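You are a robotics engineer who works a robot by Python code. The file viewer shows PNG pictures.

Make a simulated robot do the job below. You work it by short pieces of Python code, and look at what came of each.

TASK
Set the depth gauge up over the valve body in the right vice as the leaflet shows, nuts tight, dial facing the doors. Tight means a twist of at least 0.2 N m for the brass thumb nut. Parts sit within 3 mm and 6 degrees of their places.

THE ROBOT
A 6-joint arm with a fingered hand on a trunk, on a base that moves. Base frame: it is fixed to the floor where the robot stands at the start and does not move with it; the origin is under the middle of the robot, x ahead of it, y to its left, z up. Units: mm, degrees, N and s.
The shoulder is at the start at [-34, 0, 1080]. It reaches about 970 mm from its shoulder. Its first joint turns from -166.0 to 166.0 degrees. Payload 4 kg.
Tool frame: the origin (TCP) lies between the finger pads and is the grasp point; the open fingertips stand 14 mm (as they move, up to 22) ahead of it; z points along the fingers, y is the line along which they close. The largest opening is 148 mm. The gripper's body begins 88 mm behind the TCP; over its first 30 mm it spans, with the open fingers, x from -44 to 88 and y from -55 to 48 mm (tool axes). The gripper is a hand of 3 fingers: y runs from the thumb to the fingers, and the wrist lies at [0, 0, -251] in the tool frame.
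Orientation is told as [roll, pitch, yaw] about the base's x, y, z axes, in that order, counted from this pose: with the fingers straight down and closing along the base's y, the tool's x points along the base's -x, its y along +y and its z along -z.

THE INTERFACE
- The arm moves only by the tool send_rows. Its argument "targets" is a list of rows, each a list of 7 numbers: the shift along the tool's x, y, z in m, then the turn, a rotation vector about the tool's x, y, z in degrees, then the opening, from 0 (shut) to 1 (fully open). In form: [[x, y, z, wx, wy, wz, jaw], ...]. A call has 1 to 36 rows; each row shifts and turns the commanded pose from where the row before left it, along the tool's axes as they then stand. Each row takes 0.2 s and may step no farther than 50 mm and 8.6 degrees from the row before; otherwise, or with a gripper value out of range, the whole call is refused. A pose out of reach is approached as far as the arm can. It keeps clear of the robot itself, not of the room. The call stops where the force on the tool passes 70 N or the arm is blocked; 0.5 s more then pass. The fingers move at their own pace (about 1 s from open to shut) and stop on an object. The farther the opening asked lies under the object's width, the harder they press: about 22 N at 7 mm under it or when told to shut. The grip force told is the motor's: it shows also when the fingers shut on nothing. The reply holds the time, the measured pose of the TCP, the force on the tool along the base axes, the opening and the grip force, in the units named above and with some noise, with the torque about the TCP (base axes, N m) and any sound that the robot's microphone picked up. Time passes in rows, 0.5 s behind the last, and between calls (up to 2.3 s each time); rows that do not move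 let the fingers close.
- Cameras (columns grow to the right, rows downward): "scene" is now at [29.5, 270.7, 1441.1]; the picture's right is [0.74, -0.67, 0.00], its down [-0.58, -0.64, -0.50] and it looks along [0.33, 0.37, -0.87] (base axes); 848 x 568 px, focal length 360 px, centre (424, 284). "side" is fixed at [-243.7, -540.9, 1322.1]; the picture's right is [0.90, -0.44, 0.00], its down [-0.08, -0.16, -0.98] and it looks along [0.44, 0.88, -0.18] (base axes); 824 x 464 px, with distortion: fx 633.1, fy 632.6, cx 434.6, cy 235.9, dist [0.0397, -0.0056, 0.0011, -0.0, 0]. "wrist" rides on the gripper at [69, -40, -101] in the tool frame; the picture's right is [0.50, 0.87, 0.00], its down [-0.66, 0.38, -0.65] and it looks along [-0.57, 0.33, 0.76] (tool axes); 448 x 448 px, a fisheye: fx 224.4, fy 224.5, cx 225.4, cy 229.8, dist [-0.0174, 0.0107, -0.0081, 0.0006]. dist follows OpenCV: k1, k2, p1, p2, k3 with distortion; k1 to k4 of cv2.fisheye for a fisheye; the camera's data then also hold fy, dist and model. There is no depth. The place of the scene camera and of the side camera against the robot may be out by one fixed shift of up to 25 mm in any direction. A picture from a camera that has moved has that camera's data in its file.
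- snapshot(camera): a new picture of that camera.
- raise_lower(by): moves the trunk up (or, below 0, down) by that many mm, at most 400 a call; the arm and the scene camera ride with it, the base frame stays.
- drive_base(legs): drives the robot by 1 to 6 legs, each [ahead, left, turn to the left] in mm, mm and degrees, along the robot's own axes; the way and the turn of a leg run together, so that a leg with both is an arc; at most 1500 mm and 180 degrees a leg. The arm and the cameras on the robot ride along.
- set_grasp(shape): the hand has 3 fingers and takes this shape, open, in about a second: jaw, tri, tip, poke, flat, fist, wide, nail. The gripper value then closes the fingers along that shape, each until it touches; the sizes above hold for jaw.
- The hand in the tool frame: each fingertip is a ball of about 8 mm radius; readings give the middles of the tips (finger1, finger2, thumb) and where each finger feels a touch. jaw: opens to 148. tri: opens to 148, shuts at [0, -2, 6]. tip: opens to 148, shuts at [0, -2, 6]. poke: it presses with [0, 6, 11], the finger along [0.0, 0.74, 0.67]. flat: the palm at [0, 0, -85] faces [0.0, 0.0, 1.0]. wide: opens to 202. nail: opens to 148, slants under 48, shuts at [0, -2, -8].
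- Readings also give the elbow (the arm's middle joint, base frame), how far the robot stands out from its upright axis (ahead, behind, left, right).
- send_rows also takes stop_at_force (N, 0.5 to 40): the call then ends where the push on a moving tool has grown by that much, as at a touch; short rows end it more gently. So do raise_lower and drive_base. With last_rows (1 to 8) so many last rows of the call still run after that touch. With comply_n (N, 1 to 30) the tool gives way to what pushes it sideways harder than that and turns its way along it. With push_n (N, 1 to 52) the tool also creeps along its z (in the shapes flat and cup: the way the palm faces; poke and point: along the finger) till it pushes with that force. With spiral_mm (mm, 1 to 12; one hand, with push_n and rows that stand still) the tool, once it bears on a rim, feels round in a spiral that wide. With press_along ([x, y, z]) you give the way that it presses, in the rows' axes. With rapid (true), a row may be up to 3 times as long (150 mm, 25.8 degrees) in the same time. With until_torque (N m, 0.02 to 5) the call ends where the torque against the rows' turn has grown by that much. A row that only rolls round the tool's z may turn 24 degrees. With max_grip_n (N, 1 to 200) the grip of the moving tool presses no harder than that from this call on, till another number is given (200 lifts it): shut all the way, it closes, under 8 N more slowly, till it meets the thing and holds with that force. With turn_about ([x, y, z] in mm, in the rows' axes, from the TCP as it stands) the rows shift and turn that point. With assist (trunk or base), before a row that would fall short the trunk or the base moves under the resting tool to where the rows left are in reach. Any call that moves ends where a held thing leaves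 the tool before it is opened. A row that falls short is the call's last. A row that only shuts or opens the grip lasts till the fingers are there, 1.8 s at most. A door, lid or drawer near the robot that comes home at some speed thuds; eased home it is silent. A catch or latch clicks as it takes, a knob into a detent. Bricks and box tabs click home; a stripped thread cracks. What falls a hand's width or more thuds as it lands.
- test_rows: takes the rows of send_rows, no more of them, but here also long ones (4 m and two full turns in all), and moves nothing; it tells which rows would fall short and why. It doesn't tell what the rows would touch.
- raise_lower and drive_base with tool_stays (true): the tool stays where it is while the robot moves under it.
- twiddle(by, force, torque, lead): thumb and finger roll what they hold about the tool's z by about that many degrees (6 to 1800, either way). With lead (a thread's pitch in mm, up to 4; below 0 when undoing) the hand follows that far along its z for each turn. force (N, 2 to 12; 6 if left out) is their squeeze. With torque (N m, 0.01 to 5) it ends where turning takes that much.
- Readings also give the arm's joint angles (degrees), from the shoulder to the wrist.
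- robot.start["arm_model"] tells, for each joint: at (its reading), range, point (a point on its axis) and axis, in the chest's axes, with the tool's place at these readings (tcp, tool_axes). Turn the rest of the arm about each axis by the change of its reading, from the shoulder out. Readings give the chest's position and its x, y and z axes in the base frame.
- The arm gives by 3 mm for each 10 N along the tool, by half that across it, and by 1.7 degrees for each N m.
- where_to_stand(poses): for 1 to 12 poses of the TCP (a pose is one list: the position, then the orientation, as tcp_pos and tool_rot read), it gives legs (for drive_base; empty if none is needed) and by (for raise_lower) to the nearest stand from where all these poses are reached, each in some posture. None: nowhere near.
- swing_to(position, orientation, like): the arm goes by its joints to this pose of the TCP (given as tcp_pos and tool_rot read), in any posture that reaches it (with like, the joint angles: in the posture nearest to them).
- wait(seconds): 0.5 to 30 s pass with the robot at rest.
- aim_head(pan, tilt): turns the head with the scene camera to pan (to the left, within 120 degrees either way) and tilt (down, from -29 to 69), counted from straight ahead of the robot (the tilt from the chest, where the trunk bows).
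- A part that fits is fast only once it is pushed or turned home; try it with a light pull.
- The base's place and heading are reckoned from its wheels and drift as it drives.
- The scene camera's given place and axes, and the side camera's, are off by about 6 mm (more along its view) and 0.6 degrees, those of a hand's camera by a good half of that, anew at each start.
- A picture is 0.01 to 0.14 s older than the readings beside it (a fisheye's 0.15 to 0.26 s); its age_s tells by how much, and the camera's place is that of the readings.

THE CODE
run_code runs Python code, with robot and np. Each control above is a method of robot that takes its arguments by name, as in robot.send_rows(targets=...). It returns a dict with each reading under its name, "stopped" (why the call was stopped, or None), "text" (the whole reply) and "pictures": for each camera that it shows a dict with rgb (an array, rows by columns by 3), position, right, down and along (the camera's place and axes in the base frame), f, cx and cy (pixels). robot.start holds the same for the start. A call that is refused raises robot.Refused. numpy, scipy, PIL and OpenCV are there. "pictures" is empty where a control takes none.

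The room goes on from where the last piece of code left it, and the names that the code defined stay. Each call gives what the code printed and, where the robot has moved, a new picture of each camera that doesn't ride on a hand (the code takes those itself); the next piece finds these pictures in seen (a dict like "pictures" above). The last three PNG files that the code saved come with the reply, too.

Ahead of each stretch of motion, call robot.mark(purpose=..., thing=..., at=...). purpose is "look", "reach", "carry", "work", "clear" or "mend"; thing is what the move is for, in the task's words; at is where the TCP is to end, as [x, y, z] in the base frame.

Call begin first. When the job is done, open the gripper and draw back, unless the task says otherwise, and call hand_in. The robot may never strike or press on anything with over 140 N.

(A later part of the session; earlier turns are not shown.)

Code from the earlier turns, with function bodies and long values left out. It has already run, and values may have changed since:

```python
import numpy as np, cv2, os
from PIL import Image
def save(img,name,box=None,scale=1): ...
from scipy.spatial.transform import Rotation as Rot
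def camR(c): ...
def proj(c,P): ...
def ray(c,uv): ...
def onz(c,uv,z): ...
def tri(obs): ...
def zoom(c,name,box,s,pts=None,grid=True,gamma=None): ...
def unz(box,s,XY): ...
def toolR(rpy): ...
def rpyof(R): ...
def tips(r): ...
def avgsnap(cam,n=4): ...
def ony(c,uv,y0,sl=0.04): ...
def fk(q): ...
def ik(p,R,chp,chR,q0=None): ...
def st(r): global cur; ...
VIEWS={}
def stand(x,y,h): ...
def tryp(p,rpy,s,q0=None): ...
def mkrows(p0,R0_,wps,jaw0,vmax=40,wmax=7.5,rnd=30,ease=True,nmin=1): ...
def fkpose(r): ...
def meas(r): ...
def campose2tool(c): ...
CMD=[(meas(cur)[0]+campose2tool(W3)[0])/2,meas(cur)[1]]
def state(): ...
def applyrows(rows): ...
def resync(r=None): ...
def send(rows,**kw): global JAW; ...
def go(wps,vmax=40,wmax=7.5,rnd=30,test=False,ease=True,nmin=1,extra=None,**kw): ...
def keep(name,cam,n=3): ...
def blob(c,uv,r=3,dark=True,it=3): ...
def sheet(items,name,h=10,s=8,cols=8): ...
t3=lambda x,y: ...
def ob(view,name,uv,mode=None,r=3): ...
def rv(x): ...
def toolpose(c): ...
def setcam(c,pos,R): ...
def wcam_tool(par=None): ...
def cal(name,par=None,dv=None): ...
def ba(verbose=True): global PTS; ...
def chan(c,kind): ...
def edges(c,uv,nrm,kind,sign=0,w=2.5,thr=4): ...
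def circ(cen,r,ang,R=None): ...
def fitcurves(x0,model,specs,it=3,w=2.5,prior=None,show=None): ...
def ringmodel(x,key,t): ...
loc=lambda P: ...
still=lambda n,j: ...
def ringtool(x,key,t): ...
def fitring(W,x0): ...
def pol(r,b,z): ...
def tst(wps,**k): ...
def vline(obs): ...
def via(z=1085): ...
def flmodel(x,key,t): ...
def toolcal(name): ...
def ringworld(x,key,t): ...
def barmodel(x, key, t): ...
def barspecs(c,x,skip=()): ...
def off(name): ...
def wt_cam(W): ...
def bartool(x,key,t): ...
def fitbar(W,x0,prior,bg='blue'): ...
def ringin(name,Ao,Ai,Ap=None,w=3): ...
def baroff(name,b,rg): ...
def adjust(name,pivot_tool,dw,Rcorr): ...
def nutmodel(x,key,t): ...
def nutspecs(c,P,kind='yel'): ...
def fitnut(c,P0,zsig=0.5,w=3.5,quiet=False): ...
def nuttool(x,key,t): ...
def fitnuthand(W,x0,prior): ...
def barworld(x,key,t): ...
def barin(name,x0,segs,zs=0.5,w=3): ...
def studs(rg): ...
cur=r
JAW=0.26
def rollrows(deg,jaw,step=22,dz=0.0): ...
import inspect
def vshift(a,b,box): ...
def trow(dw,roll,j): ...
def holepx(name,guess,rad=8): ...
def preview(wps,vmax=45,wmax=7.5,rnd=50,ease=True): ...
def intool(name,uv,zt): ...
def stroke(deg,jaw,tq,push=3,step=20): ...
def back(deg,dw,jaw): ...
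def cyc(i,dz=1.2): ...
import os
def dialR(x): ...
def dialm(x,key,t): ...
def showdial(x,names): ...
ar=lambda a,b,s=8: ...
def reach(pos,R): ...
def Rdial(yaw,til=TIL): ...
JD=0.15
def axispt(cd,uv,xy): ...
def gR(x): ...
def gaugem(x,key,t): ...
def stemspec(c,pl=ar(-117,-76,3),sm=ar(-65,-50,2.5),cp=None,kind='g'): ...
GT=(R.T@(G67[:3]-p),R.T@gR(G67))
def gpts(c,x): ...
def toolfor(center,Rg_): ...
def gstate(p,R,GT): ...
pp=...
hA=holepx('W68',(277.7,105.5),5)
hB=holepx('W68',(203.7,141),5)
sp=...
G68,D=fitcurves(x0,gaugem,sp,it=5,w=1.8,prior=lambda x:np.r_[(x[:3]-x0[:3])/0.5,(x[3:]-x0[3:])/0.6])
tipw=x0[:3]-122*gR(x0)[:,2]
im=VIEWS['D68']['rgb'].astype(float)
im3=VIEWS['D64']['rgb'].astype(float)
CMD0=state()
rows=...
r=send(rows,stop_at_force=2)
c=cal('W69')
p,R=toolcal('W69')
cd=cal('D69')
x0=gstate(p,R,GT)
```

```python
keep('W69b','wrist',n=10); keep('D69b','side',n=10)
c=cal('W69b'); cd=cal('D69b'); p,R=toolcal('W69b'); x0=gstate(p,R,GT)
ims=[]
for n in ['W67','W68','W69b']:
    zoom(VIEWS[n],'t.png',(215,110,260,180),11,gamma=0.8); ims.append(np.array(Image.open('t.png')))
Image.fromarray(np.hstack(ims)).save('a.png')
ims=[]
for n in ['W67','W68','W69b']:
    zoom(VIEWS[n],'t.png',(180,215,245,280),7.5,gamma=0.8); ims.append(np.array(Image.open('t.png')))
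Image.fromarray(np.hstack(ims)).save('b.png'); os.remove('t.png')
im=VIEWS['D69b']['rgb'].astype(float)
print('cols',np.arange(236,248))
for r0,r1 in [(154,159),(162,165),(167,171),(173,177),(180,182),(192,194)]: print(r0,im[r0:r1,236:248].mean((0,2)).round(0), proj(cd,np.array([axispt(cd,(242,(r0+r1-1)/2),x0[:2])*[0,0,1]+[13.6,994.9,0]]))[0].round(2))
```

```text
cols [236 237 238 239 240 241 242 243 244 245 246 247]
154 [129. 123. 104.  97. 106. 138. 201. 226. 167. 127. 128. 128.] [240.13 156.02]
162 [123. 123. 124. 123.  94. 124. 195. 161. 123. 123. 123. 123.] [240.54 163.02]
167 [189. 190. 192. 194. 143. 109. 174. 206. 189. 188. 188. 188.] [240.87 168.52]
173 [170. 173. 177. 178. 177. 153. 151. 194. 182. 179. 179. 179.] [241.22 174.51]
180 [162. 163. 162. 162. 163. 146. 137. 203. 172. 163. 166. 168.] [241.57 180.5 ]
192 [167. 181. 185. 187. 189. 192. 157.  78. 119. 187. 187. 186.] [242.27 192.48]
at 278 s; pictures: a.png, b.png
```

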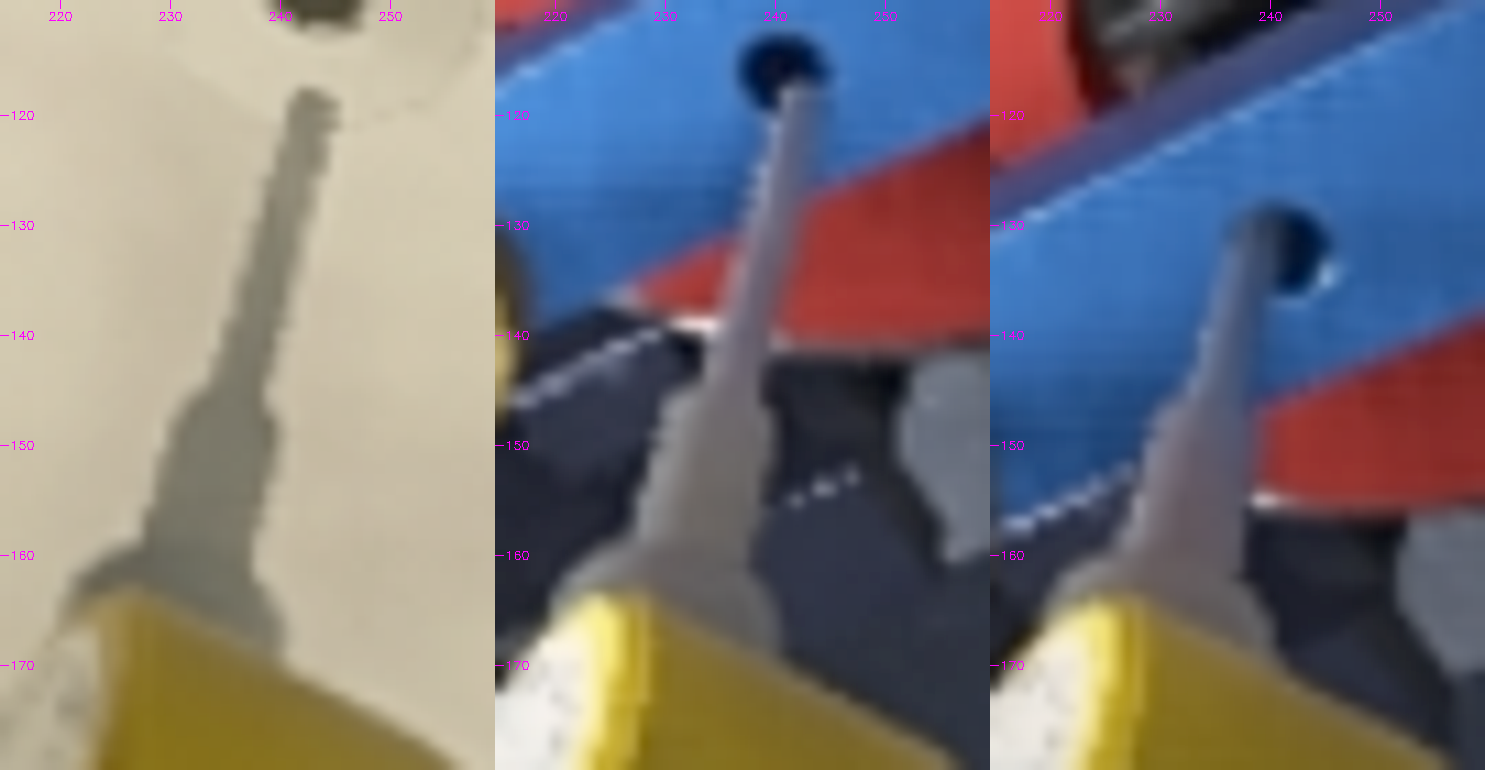

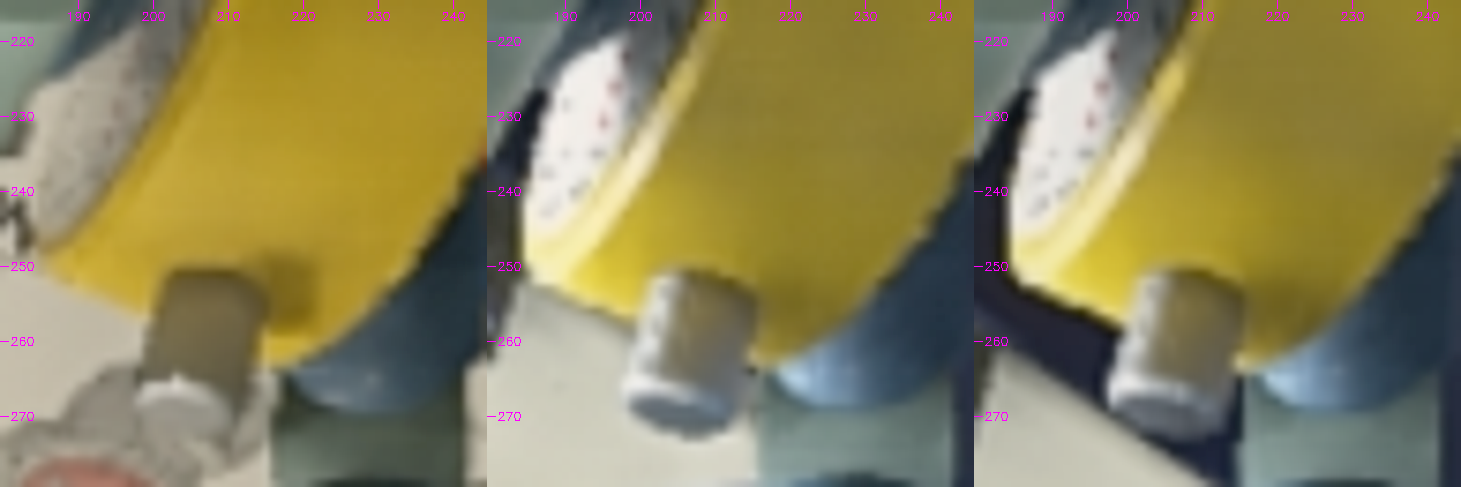

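```python
hw=onz(c,(241.0,132.2),1186.8); pw=hw+[1.5,-1.8,0]; pT=R.T@(pw-p); print(hw,pT)
def screw(pT,dxy,dz,dyaw,n,jaw):
    p0,R0=state(); a0=p0+R0@pT; rows=[]; pp,Rp=p0,R0
    w=np.ones(n); 
    if n>3: w[0]=w[-1]=0.5
    U=np.cumsum(w)/w.sum()
    for u in U:
        Rq=rv([0,0,dyaw*u])@R0; v=min(1,2.5*u)
        q=a0+[dxy[0]*v,dxy[1]*v,dz*u]-Rq@pT
        rows.append([*map(float,Rp.T@(q-pp)/1000),*map(float,np.degrees(Rot.from_matrix(Rp.T@Rq).as_rotvec())),float(jaw)]); pp,Rp=q,Rq
    return rows
rows=screw(pT,(-1.5,1.8),-25,-27.5,8,JD)+still(2,JD)
print(robot.test_rows(targets=rows)['text'].split('\n')[0])
robot.mark(purpose='carry',thing='dial gauge',at=[12,1003,1264])
r=send(rows)
keep('W70','wrist',n=8); keep('D70','side',n=8); keep('S70','scene',n=4); c=cal('W70'); p,R=toolcal('W70'); cd=cal('D70')
x0=gstate(p,R,GT); print(x0, p+R@pT)
zoom(c,'a.png',(205,110,275,190),11,gamma=0.8)
zoom(cd,'b.png',(200,120,290,215),8)
zoom(c,'c.png',(150,80,320,290),5)
```

```text
[  14.    995.95 1186.8 ] [27.96 -4.96 98.76]
every row is in reach
clock: 279.9 | stopped: None | tcp_pos: [12.9, 1003.3, 1263.2] | tool_rot: [-2.0, -16.3, 1.4] | force: [0.7, -0.8, -2.1] | ft_torque: [0.04, 0.0, -0.02] | width: 25.5 | gripper_force: 10.1 | fingertips: [[13.2, 8.0, 3.6], [-12.6, 8.7, 4.1], [0.6, -21.5, 6.5]] | joint angles: [-11.5, 48.7, 0.0, 21.0, -17.9, 109.7, 0.8]
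   mean force : [0.45, -0.2, -1.29]
   touch : [[13.1, 2.6, 5.4], [-13.0, 3.0, 4.2], [0.2, -17.4, 5.4]]
   joints allow a turn about the tool's z of : [170.0, -170.0]
   cmd [  14.33 1003.38 1265.26] [ -2.04 -16.36   1.55] meas-cmd [-1.43 -0.08 -2.06]
[  13.3   996.54 1259.13    0.      0.03    3.39] [  13.84  995.58 1161.17]
at 280 s; pictures: scene, side, a.png, b.png, c.png
```

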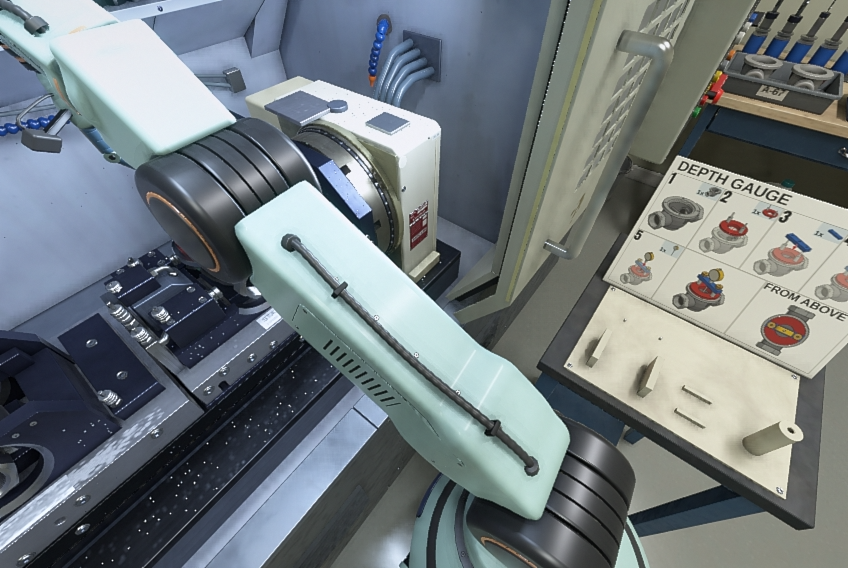

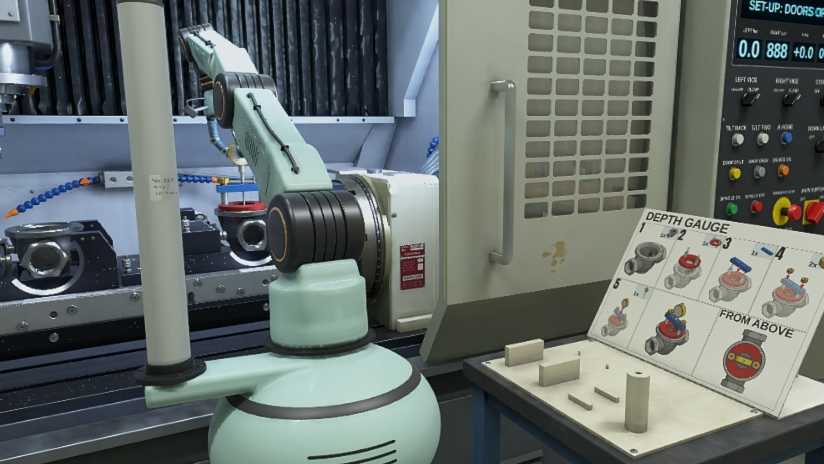

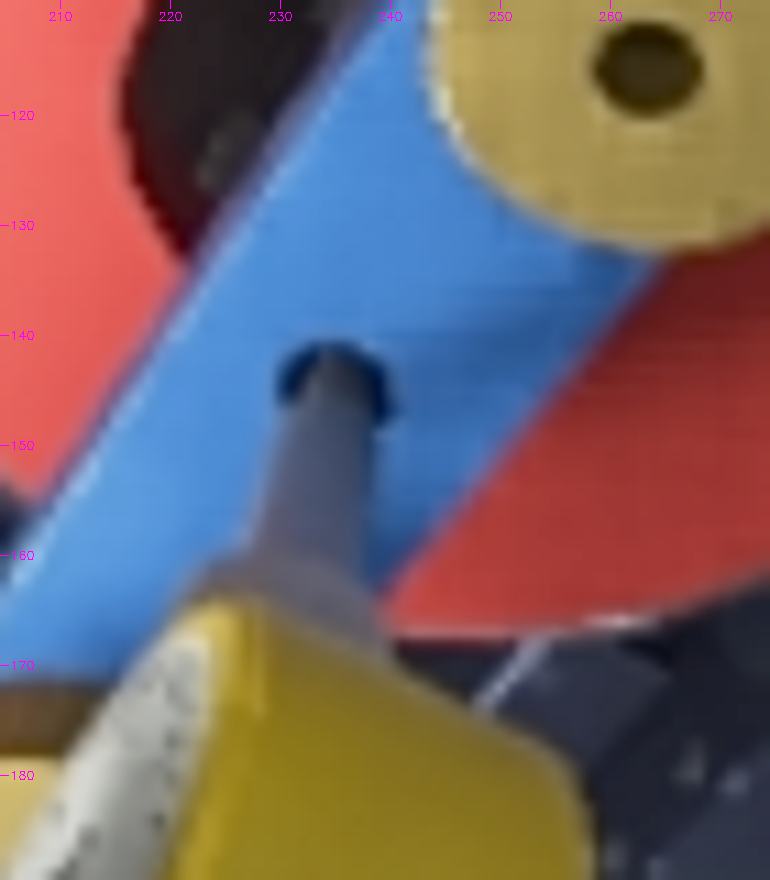

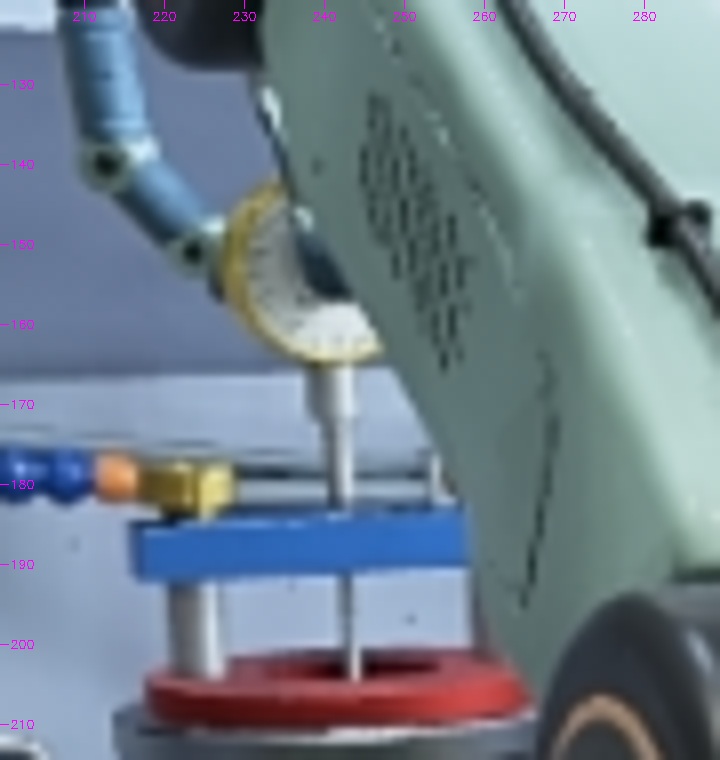

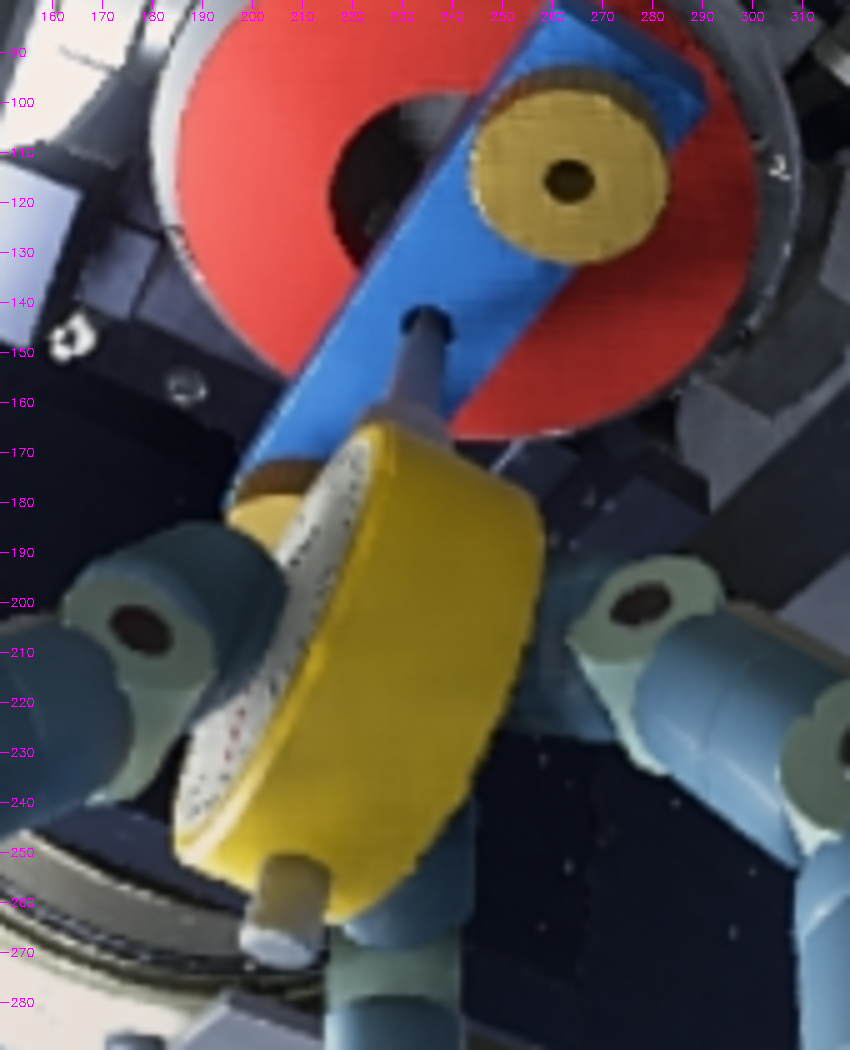

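```python
robot.mark(purpose='carry',thing='dial gauge',at=[13,1003,1235])
CMD0=state()
rows=[trow([0,0,-d],0,JD) for d in [2,1.5,1.5,1.5,2,3,4,4,3,2,1.5,1.5,1.2,1.2,1.2,1.2]]
r=send(rows,stop_at_force=3)
CMD[1]=CMD0[1].copy()
keep('W71','wrist',n=8); keep('D71','side',n=8); keep('S71','scene',n=4); c=cal('W71'); p,R=toolcal('W71'); cd=cal('D71')
x0=gstate(p,R,GT); print(x0)
zoom(cd,'b.png',(200,130,290,215),8)
zoom(c,'c.png',(150,80,320,290),5)
```

```text
clock: 283.6 | stopped: stopped in row 16: the force on the tool changed by as much as was asked; the commanded pose now lies on the row's line, as far along as the tool got | tcp_pos: [14.5, 1003.6, 1236.5] | tool_rot: [-2.0, -16.3, 1.4] | force: [0.0, -0.4, -1.0] | ft_torque: [0.04, 0.0, 0.0] | width: 25.5 | gripper_force: 9.7 | fingertips: [[13.2, 8.0, 3.6], [-12.6, 8.7, 4.1], [0.6, -21.5, 6.5]] | joint angles: [-11.5, 43.8, 0.0, 35.2, -17.1, 100.7, 3.7]
   touch : [[13.4, 3.0, 6.1], [-12.4, 4.3, 5.9], [0.6, -16.6, 6.1]]
   joints allow a turn about the tool's z of : [160.0, -170.0]
   stopped in row 16 : the force on the tool changed by as much as was asked; the commanded pose now lies on the row's line, as far along as the tool got
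   resynced [  14.04 1004.55 1236.38]
[  14.57  997.06 1231.93    0.02    0.01    3.42]
at 284 s; pictures: scene, side, b.png, c.png
```

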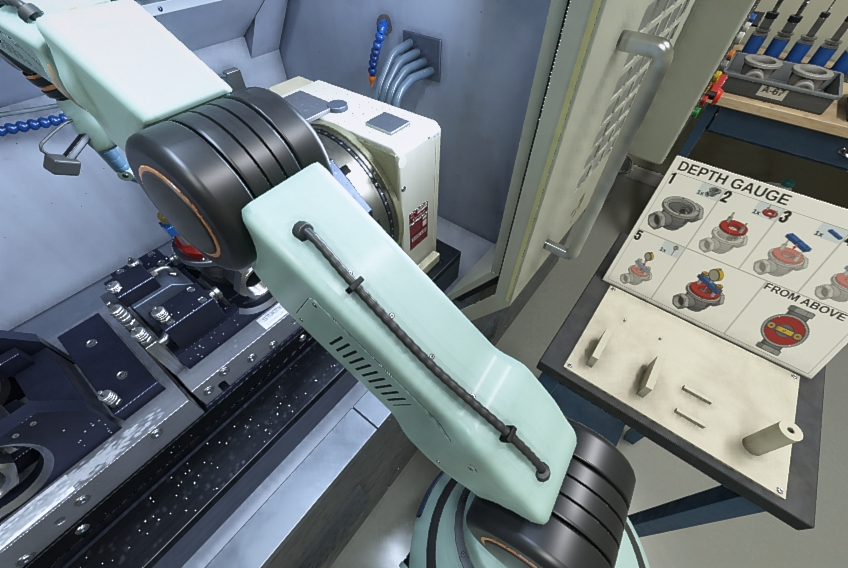

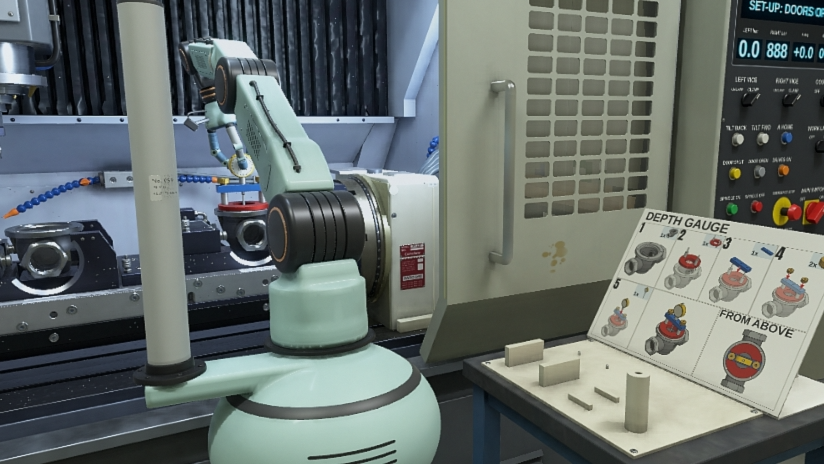

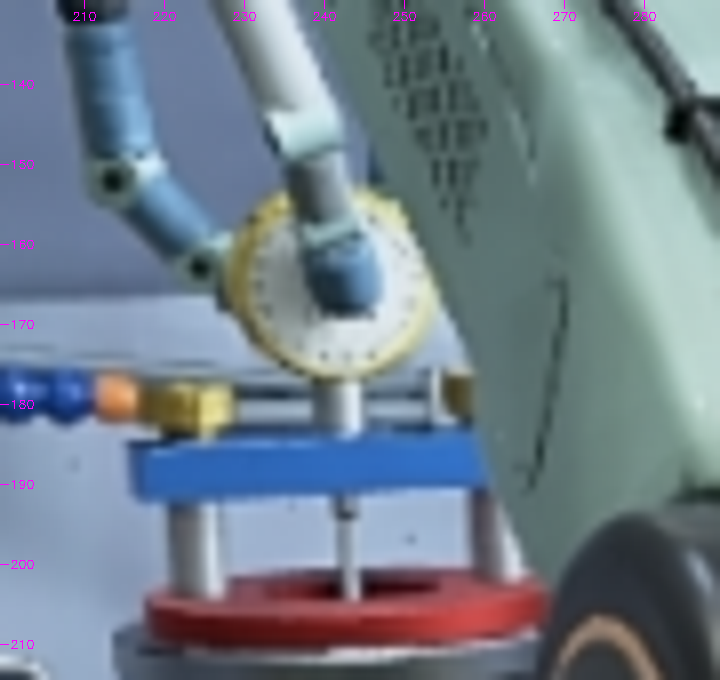

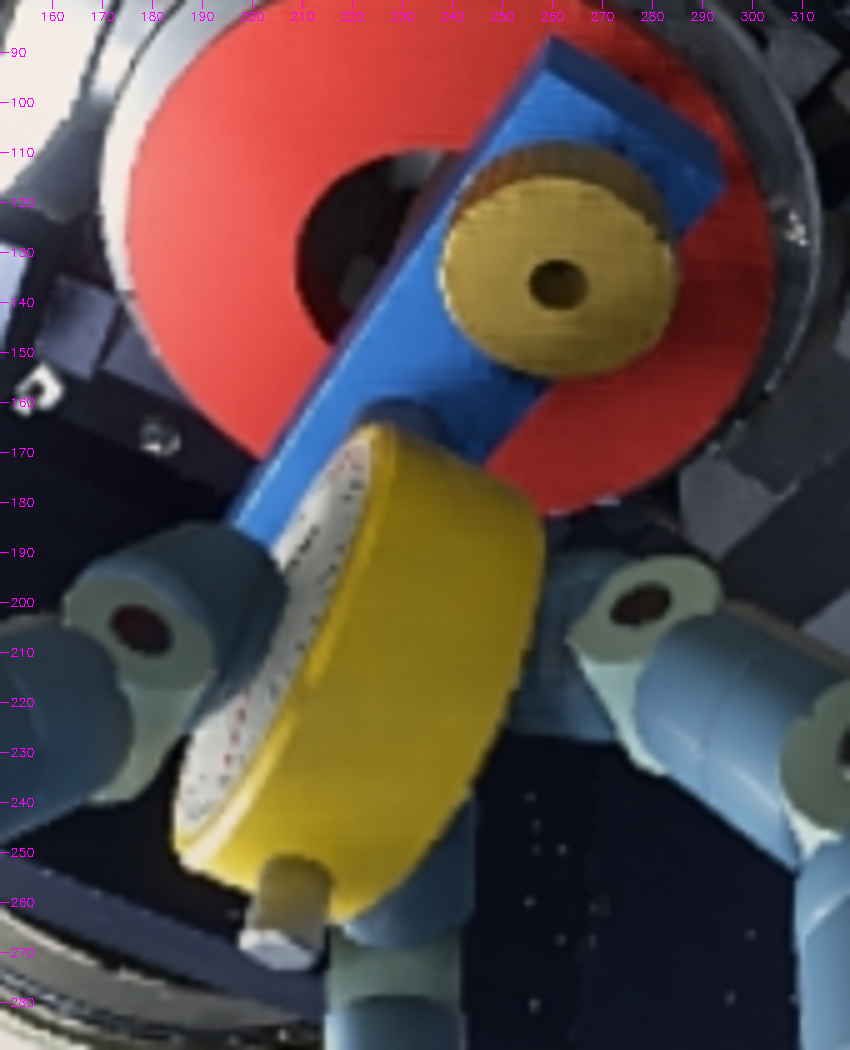

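```python
bx,pp=barin('W71',np.array([14,995.5,1186.8,1.5]),[('y-',np.linspace(-0.95,0.5,24),'b'),('x-',np.linspace(-0.8,0.8,8),'b'),('y+',np.r_[np.linspace(-0.97,-0.8,3),np.linspace(-0.2,0.05,4)],'blue')],w=2.5,zs=0.3)
def gaugem2(x,key,t):
    if key[0]=='l':   # silhouette line of the disc's rim; key=('l',side,campos)
        R=gR(x); v=R.T@(key[2]-x[:3]); d=np.hypot(v[0],v[2]); a=np.arctan2(v[2],v[0])+key[1]*np.arccos(27.06/d)
        t=np.asarray(t,float); return x[:3]+np.stack([27.06*np.cos(a)+0*t,t,27.06*np.sin(a)+0*t],1)@R.T
    return gaugem(x,key,t)
o=np.array(c['position'])
sp=[(c,('b',),ar(70,195,6),'yel',0),(c,('l',1,o),ar(-8,9,1.5),'yel',0),(c,('l',-1,o),np.r_[ar(-8.5,-5,1),ar(6.5,9,1)],'yel',0),(c,('f',),np.r_[ar(75,110,6),ar(165,205,6)],'yel',0)]
for pr in (0.3,1.5):
    G71,D=fitcurves(x0,gaugem2,sp,it=5,w=2.0,prior=lambda x:np.r_[(x[2]-x0[2])/0.5,x[3:5]/pr])
zoom(c,'a.png',(170,80,310,285),5.2,pts=np.vstack([pp]+[d[3] for d in D]))
```

```text
fit [  14.28  995.79 1188.18    1.35] +- [0.25 0.13 0.76 0.1 ] ['21:0.08', '8:0.19', '5:0.30']
fit [  12.8   996.13 1233.38   -0.61   -0.01    2.84] +- [0.26 0.34 0.29 0.44 0.3  0.52] ['21:0.12', '12:0.52', '5:1.01', '11:0.77']
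fit [  12.57  995.53 1233.74   -1.52   -0.06    1.91] +- [0.29 0.38 0.33 0.48 1.5  0.58] ['21:0.10', '12:0.57', '4:0.70', '10:0.64']
at 284 s; pictures: a.png
```

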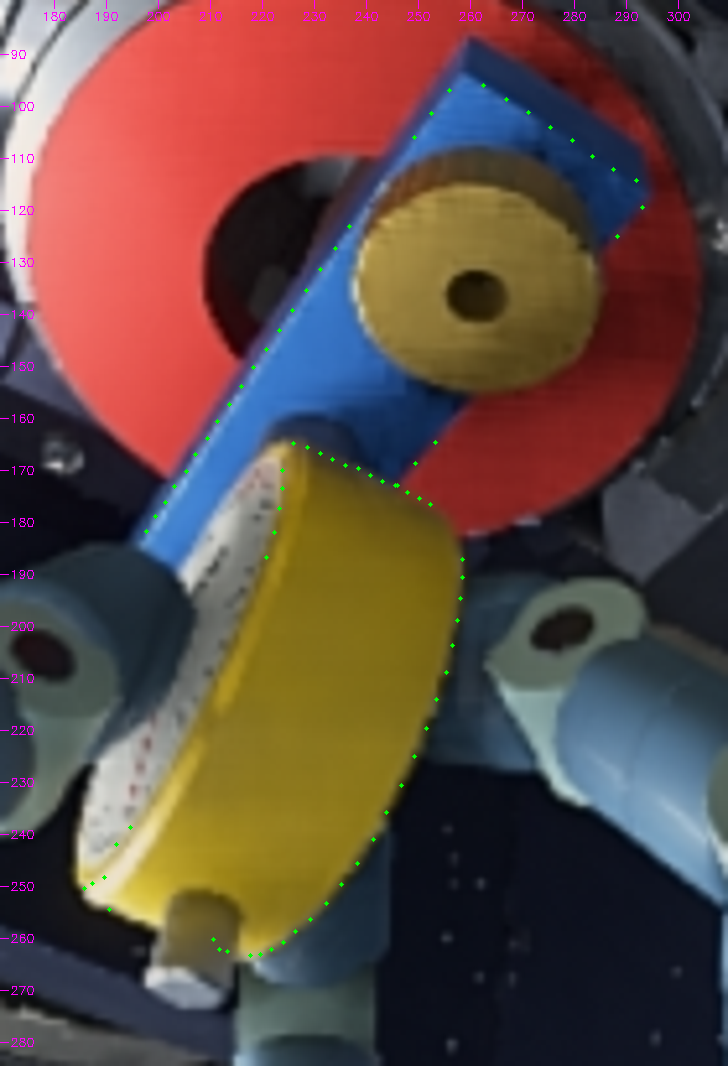

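```python
robot.mark(purpose='work',thing='dial gauge',at=[14,1004,1234.5])
r=send([trow([0,0,-1.1],0,JD),trow([0,0,-1.1],0,JD)]+still(3,JD))
keep('W72','wrist',n=4); keep('D72','side',n=8); c=cal('W72'); cd=cal('D72')
zoom(cd,'b.png',(200,130,290,215),8)
zoom(c,'c.png',(150,80,320,290),5)
```

```text
clock: 284.6 | stopped: None | tcp_pos: [14.5, 1003.5, 1236.0] | tool_rot: [-2.1, -16.4, 1.4] | force: [0.1, 0.1, 0.9] | ft_torque: [-0.02, -0.03, 0.01] | width: 25.5 | gripper_force: 9.1 | fingertips: [[13.2, 8.0, 3.6], [-12.6, 8.7, 4.1], [0.6, -21.5, 6.5]] | joint angles: [-11.5, 43.8, 0.0, 35.5, -17.1, 100.6, 3.8]
   mean force : [-0.05, -0.32, 1.31]
   touch : [[13.2, 3.4, 5.8], [-12.8, 2.2, 6.5], [-0.1, -17.0, 6.2]]
   joints allow a turn about the tool's z of : [160.0, -170.0]
   cmd [  14.04 1004.55 1234.18] [ -2.04 -16.36   1.55] meas-cmd [ 0.46 -1.05  1.82]
at 285 s; pictures: scene, side, b.png, c.png
```

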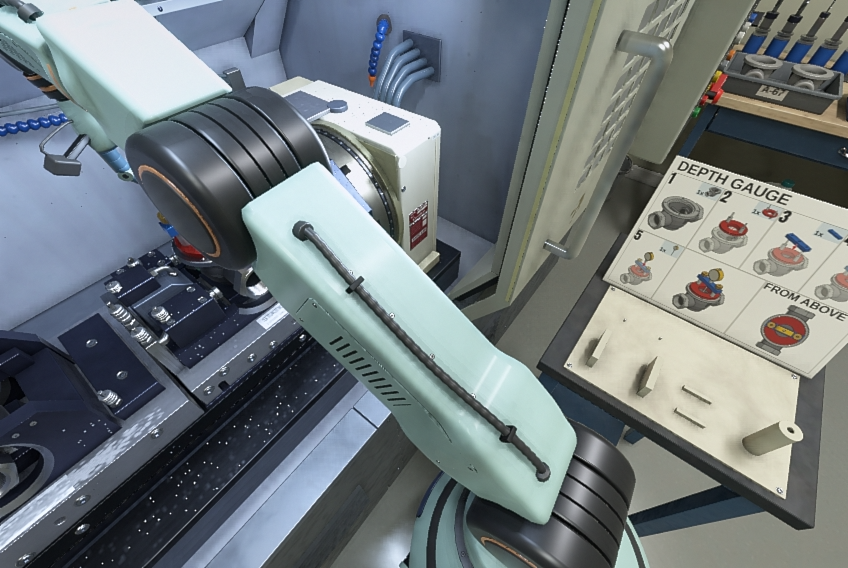

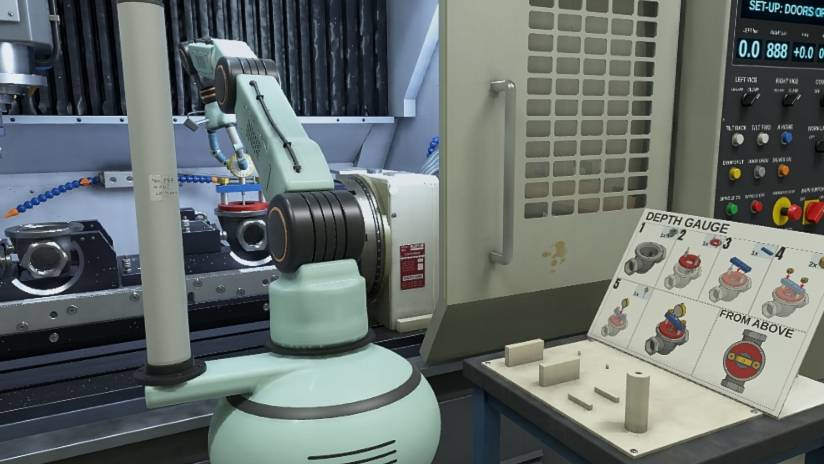

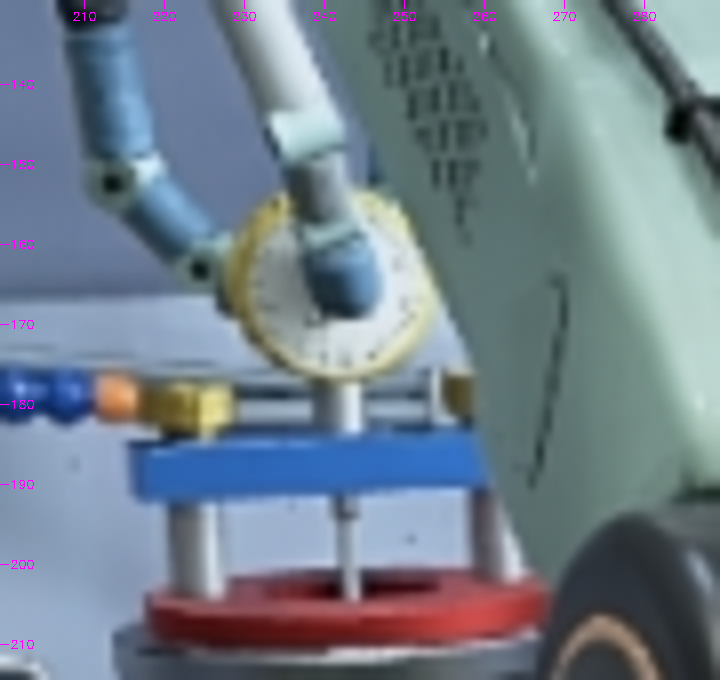

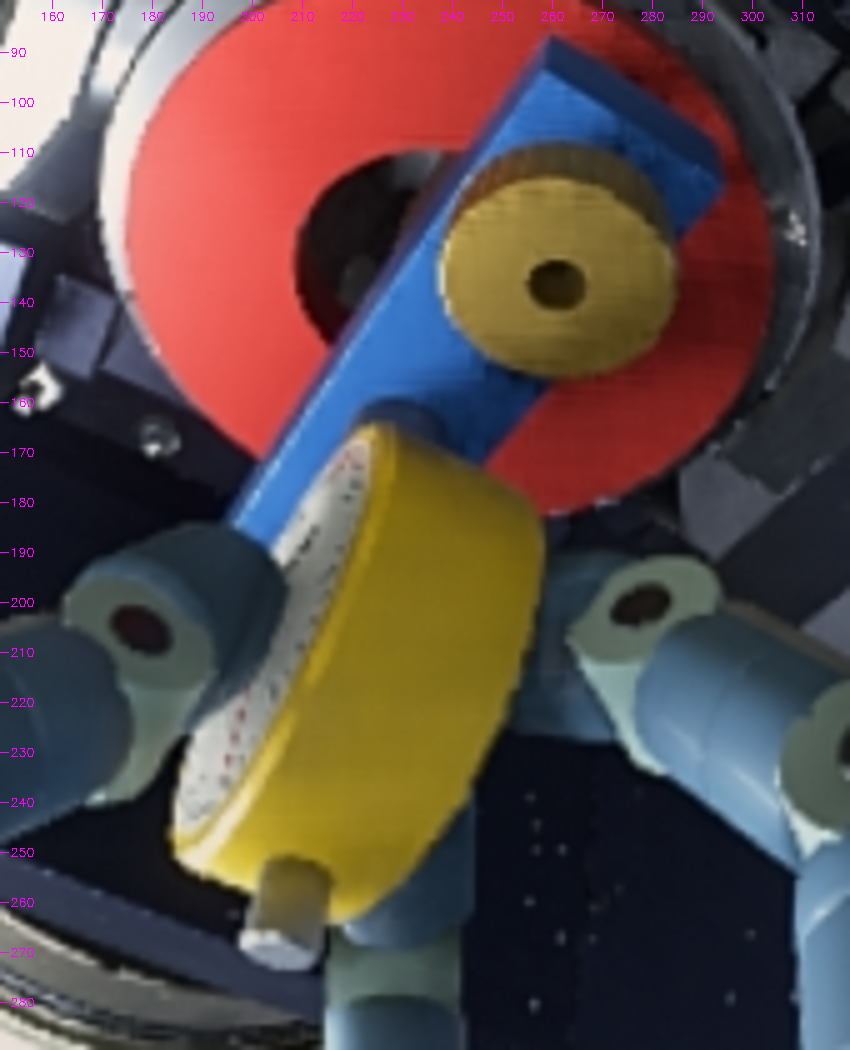

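```python
robot.mark(purpose='clear',thing='dial gauge',at=[-8,960,1300])
r=send([trow([0,0,0.6],0,0.19),[0,0,0,0,0,0,0.23],[0,0,0,0,0,0,0.30],[0,0,0,0,0,0,0.38]]+still(2,0.38))
keep('W73','wrist',n=6); keep('D73','side',n=8); c=cal('W73'); cd=cal('D73')
o=np.array(c['position'])
sp=[(c,('b',),ar(70,195,6),'yel',0),(c,('l',1,o),ar(-8,9,1.5),'yel',0),(c,('l',-1,o),np.r_[ar(-8.5,-5,1),ar(6.5,9,1)],'yel',0),(c,('f',),np.r_[ar(75,110,6),ar(165,205,6)],'yel',0)]
G73,D=fitcurves(G71,gaugem2,sp,it=5,w=2.5,prior=lambda x:np.r_[(x[2]-1232)/0.5,x[3:5]/0.4])
zoom(cd,'b.png',(200,130,290,215),8)
zoom(c,'c.png',(150,80,320,290),5,pts=np.vstack([d[3] for d in D]))
```

```text
clock: 286.8 | stopped: None | tcp_pos: [14.8, 1004.7, 1234.4] | tool_rot: [-2.1, -16.2, 1.4] | force: [0.1, 0.1, -0.1] | ft_torque: [-0.02, 0.04, 0.0] | width: 55.9 | gripper_force: 0.0 | fingertips: [[31.0, 17.4, 6.4], [-30.7, 18.5, 6.5], [-0.7, -35.6, 6.4]] | joint angles: [-11.4, 43.8, 0.0, 35.4, -17.1, 100.6, 3.8]
   mean force : [-0.23, 0.09, -0.19]
   joints allow a turn about the tool's z of : [160.0, -170.0]
   cmd [  14.04 1004.55 1234.78] [ -2.04 -16.36   1.55] meas-cmd [ 0.76  0.15 -0.38]
fit [  11.98  994.33 1232.89   -1.07   -0.      1.36] +- [0.25 0.36 0.3  0.45 0.4  0.56] ['21:0.15', '11:0.29', '5:0.99', '10:0.54']
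at 287 s; pictures: scene, side, b.png, c.png
```

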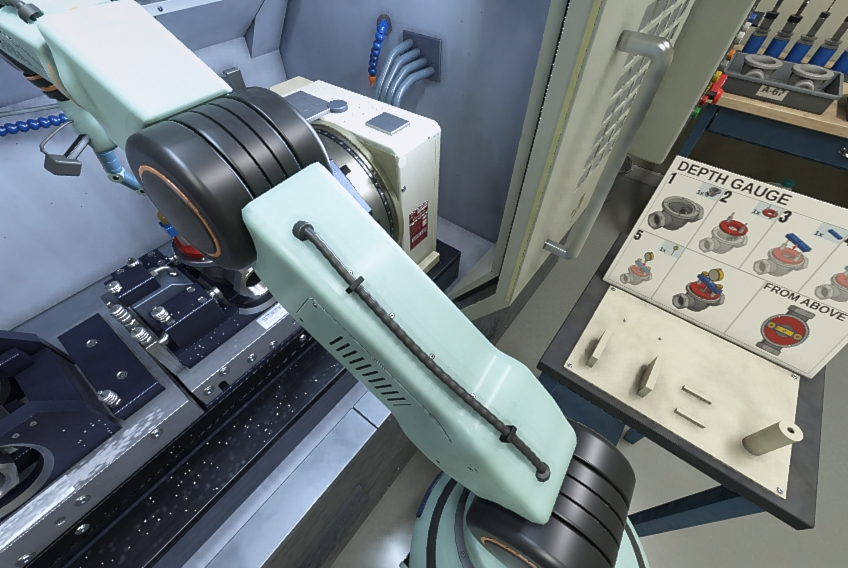

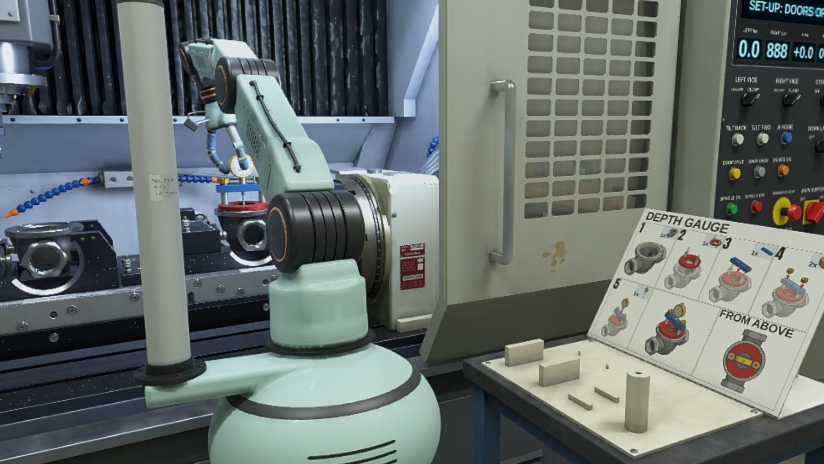

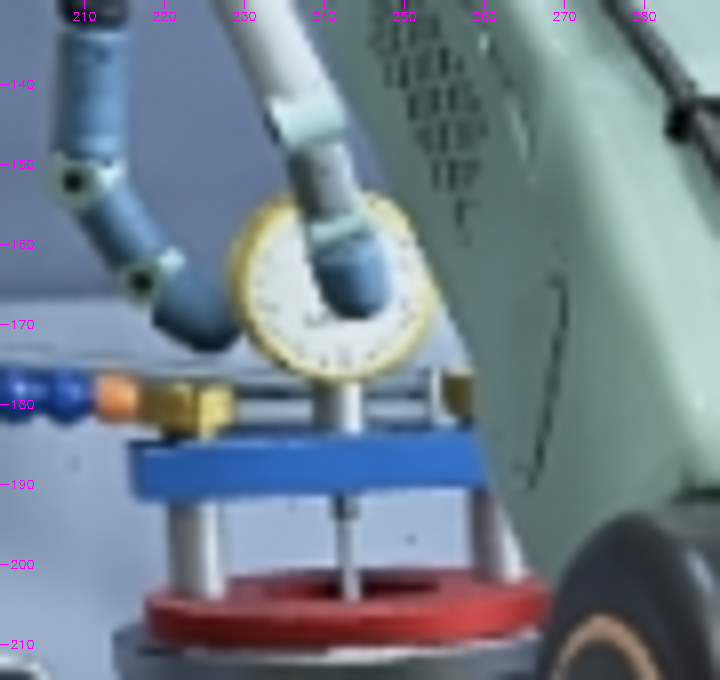

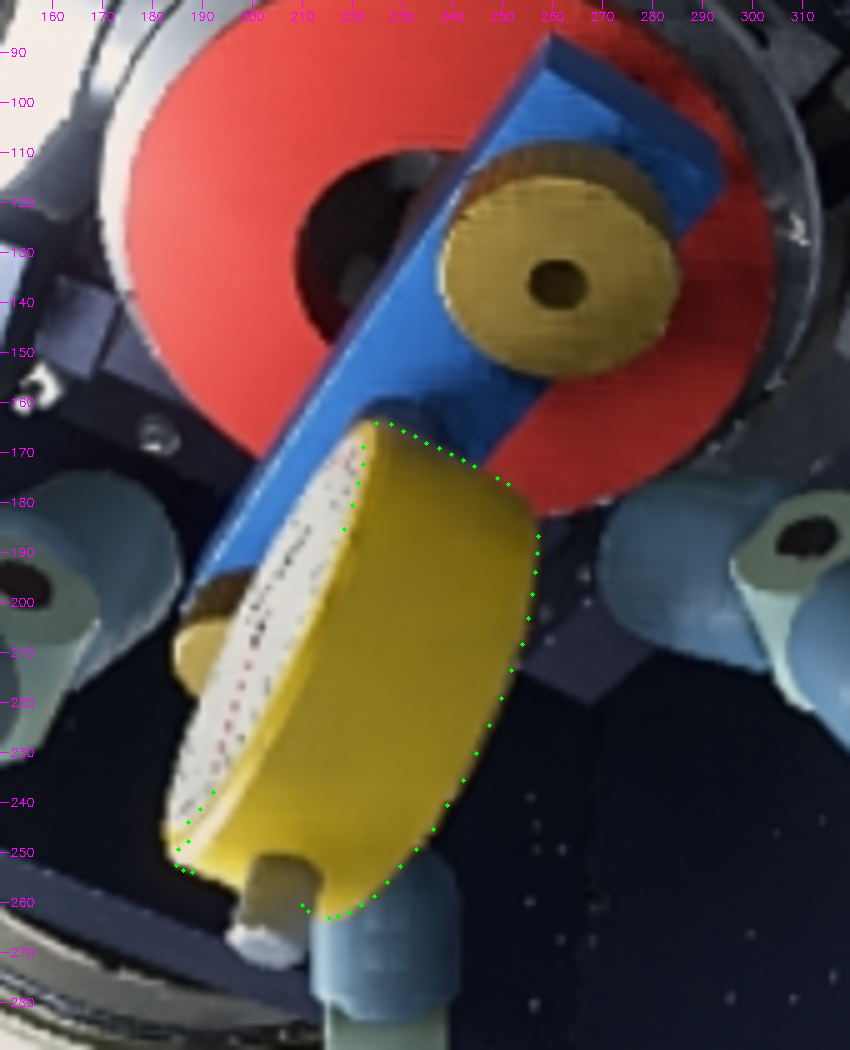

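```python
R0=CMD[1].copy()
wps=[(CMD[0]+[-20,0,72],rv([7,0,0])@R0,0.40),((0,930,1310),rv([9,0,0])@Rdial(0,12),0.45),((70,800,1255),Rdial(-6,4),0.5),(pol(350,68,1195),Rdial(-14,0),0.5)]
print(tst(wps,vmax=34,wmax=6,rnd=24))
pv=preview(wps,vmax=34,wmax=6,rnd=24)
# clearance of the fingertips from the dial along the way
def clear(P):
    q=P-np.array([13.8,995.3,1231.]); d1=np.hypot(max(np.hypot(q[0],q[2])-27,0),max(abs(q[1])-10,0)); d2=np.hypot(max(np.hypot(q[0],q[1])-4,0),max(abs(q[2]-32)-5,0)); return min(d1,d2)-8
allp=np.vstack([np.r_[CMD[0],rpyof(CMD[1]),JAW],pv]); 
for i in range(8):
    out=[]
    for u in (0,.25,.5,.75):
        q=allp[i]*(1-u)+allp[i+1]*u; rr=8+74*q[6]
        T=q[:3]+np.array([[.866*rr,.5*rr,6],[-.866*rr,.5*rr,6],[0,-rr,6]])@toolR(q[3:6]).T
        out.append(min(clear(t) for t in T))
    print(allp[i].round(1),np.round(out,1))
```

```text
(16, 'every row is in reach')
[  14.  1004.6 1234.8    0.     0.     0.     0.4] [8.7 8.8 8.9 9.1]
[  11.1 1004.6 1245.5    1.     0.     0.     0.4] [9.1 9.2 9.3 9.3]
[   4.6 1004.6 1268.6    3.3    0.     0.     0.4] [10.  13.5 18.3 23.3]
[  -2.9 1001.8 1296.8    6.3    0.     0.     0.4] [27.8 33.6 36.3 38.5]
[  -4.   980.5 1307.8    7.7   -3.8   -0.6    0.4] [41.3 41.2 41.1 41. ]
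[  -1.4  948.8 1309.1    8.6   -8.9   -1.4    0.4] [41.8 42.2 43.7 46.2]
[   6.2  919.5 1305.     8.5  -11.2   -2.2    0.5] [49.5 52.2 55.6 59.8]
[  20.   892.9 1294.3    6.6   -9.5   -3.     0.5] [64.5 69.7 75.2 81. ]
at 287 s; pictures: scene, side
```

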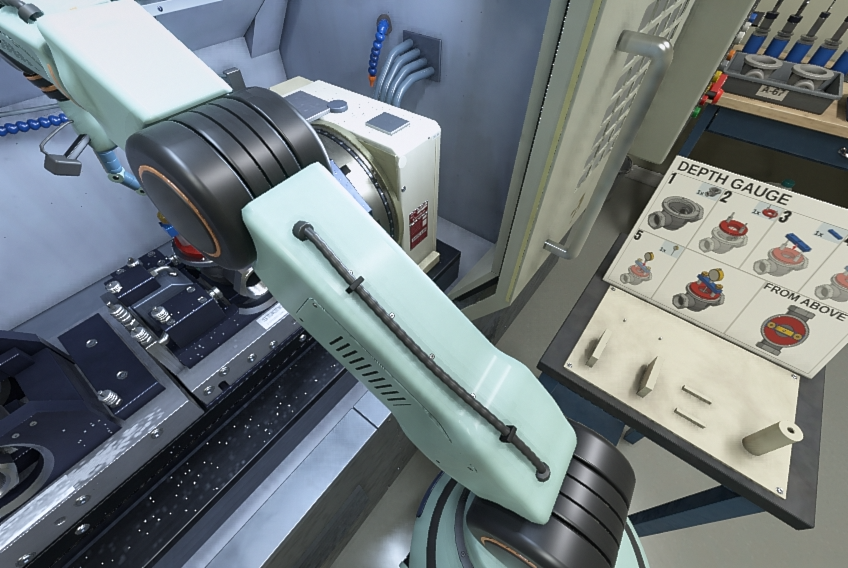

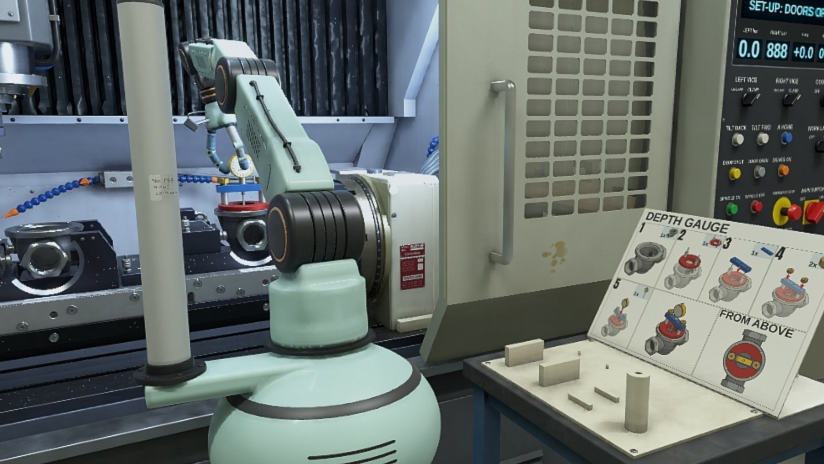

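```python
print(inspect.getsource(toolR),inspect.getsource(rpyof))
R0=np.diag([-1.,1,-1]); print(rpyof(CMD[1]),cur['tool_rot'])
Rn=CMD[1].copy()
wps=[(CMD[0]+[-20,0,72],rv([8,0,0])@Rn,0.40),((0,930,1310),rv([9,0,0])@Rdial(0,12),0.45),((70,800,1255),Rdial(-6,4),0.5),(pol(350,68,1195),Rdial(-14,0),0.5)]
print(tst(wps,vmax=34,wmax=6,rnd=24))
pv=preview(wps,vmax=34,wmax=6,rnd=24)
allp=np.vstack([np.r_[CMD[0],rpyof(CMD[1]),JAW],pv]); 
for i in range(len(allp)-1):
    out=[]
    for u in (0,.25,.5,.75):
        q=allp[i]*(1-u)+allp[i+1]*u; rr=8+74*q[6]
        T=q[:3]+np.array([[.866*rr,.5*rr,6],[-.866*rr,.5*rr,6],[0,-rr,6]])@toolR(q[3:6]).T
        out.append(min(clear(t) for t in T))
    print(allp[i].round(1),np.round(out,1))
```

```text
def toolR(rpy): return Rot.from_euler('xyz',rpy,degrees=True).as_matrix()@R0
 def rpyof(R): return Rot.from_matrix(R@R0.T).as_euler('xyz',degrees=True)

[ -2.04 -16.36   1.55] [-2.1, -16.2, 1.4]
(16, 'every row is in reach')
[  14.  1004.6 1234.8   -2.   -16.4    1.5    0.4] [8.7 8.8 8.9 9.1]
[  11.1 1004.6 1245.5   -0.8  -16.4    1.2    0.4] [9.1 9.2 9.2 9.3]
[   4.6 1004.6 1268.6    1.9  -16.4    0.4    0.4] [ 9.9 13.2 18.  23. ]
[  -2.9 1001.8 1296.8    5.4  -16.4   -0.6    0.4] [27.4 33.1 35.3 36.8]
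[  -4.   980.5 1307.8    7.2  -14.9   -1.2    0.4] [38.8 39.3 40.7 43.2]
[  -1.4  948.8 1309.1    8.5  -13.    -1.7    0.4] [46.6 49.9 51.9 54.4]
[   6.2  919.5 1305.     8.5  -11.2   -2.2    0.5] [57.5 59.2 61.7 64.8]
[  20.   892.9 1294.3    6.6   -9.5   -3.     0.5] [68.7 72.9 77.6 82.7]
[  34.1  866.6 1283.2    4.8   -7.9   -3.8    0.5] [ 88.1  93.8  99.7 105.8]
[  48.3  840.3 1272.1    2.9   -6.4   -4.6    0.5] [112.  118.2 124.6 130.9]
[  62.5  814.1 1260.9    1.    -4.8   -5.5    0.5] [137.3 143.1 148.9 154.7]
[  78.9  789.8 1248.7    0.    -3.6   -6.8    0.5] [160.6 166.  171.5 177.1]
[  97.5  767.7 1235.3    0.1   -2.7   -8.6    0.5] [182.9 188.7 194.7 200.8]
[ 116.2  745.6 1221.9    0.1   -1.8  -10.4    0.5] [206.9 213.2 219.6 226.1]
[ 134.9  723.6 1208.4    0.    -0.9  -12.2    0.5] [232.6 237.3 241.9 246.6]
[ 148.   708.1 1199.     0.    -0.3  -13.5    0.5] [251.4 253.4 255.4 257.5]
at 287 s; pictures: scene, side
```

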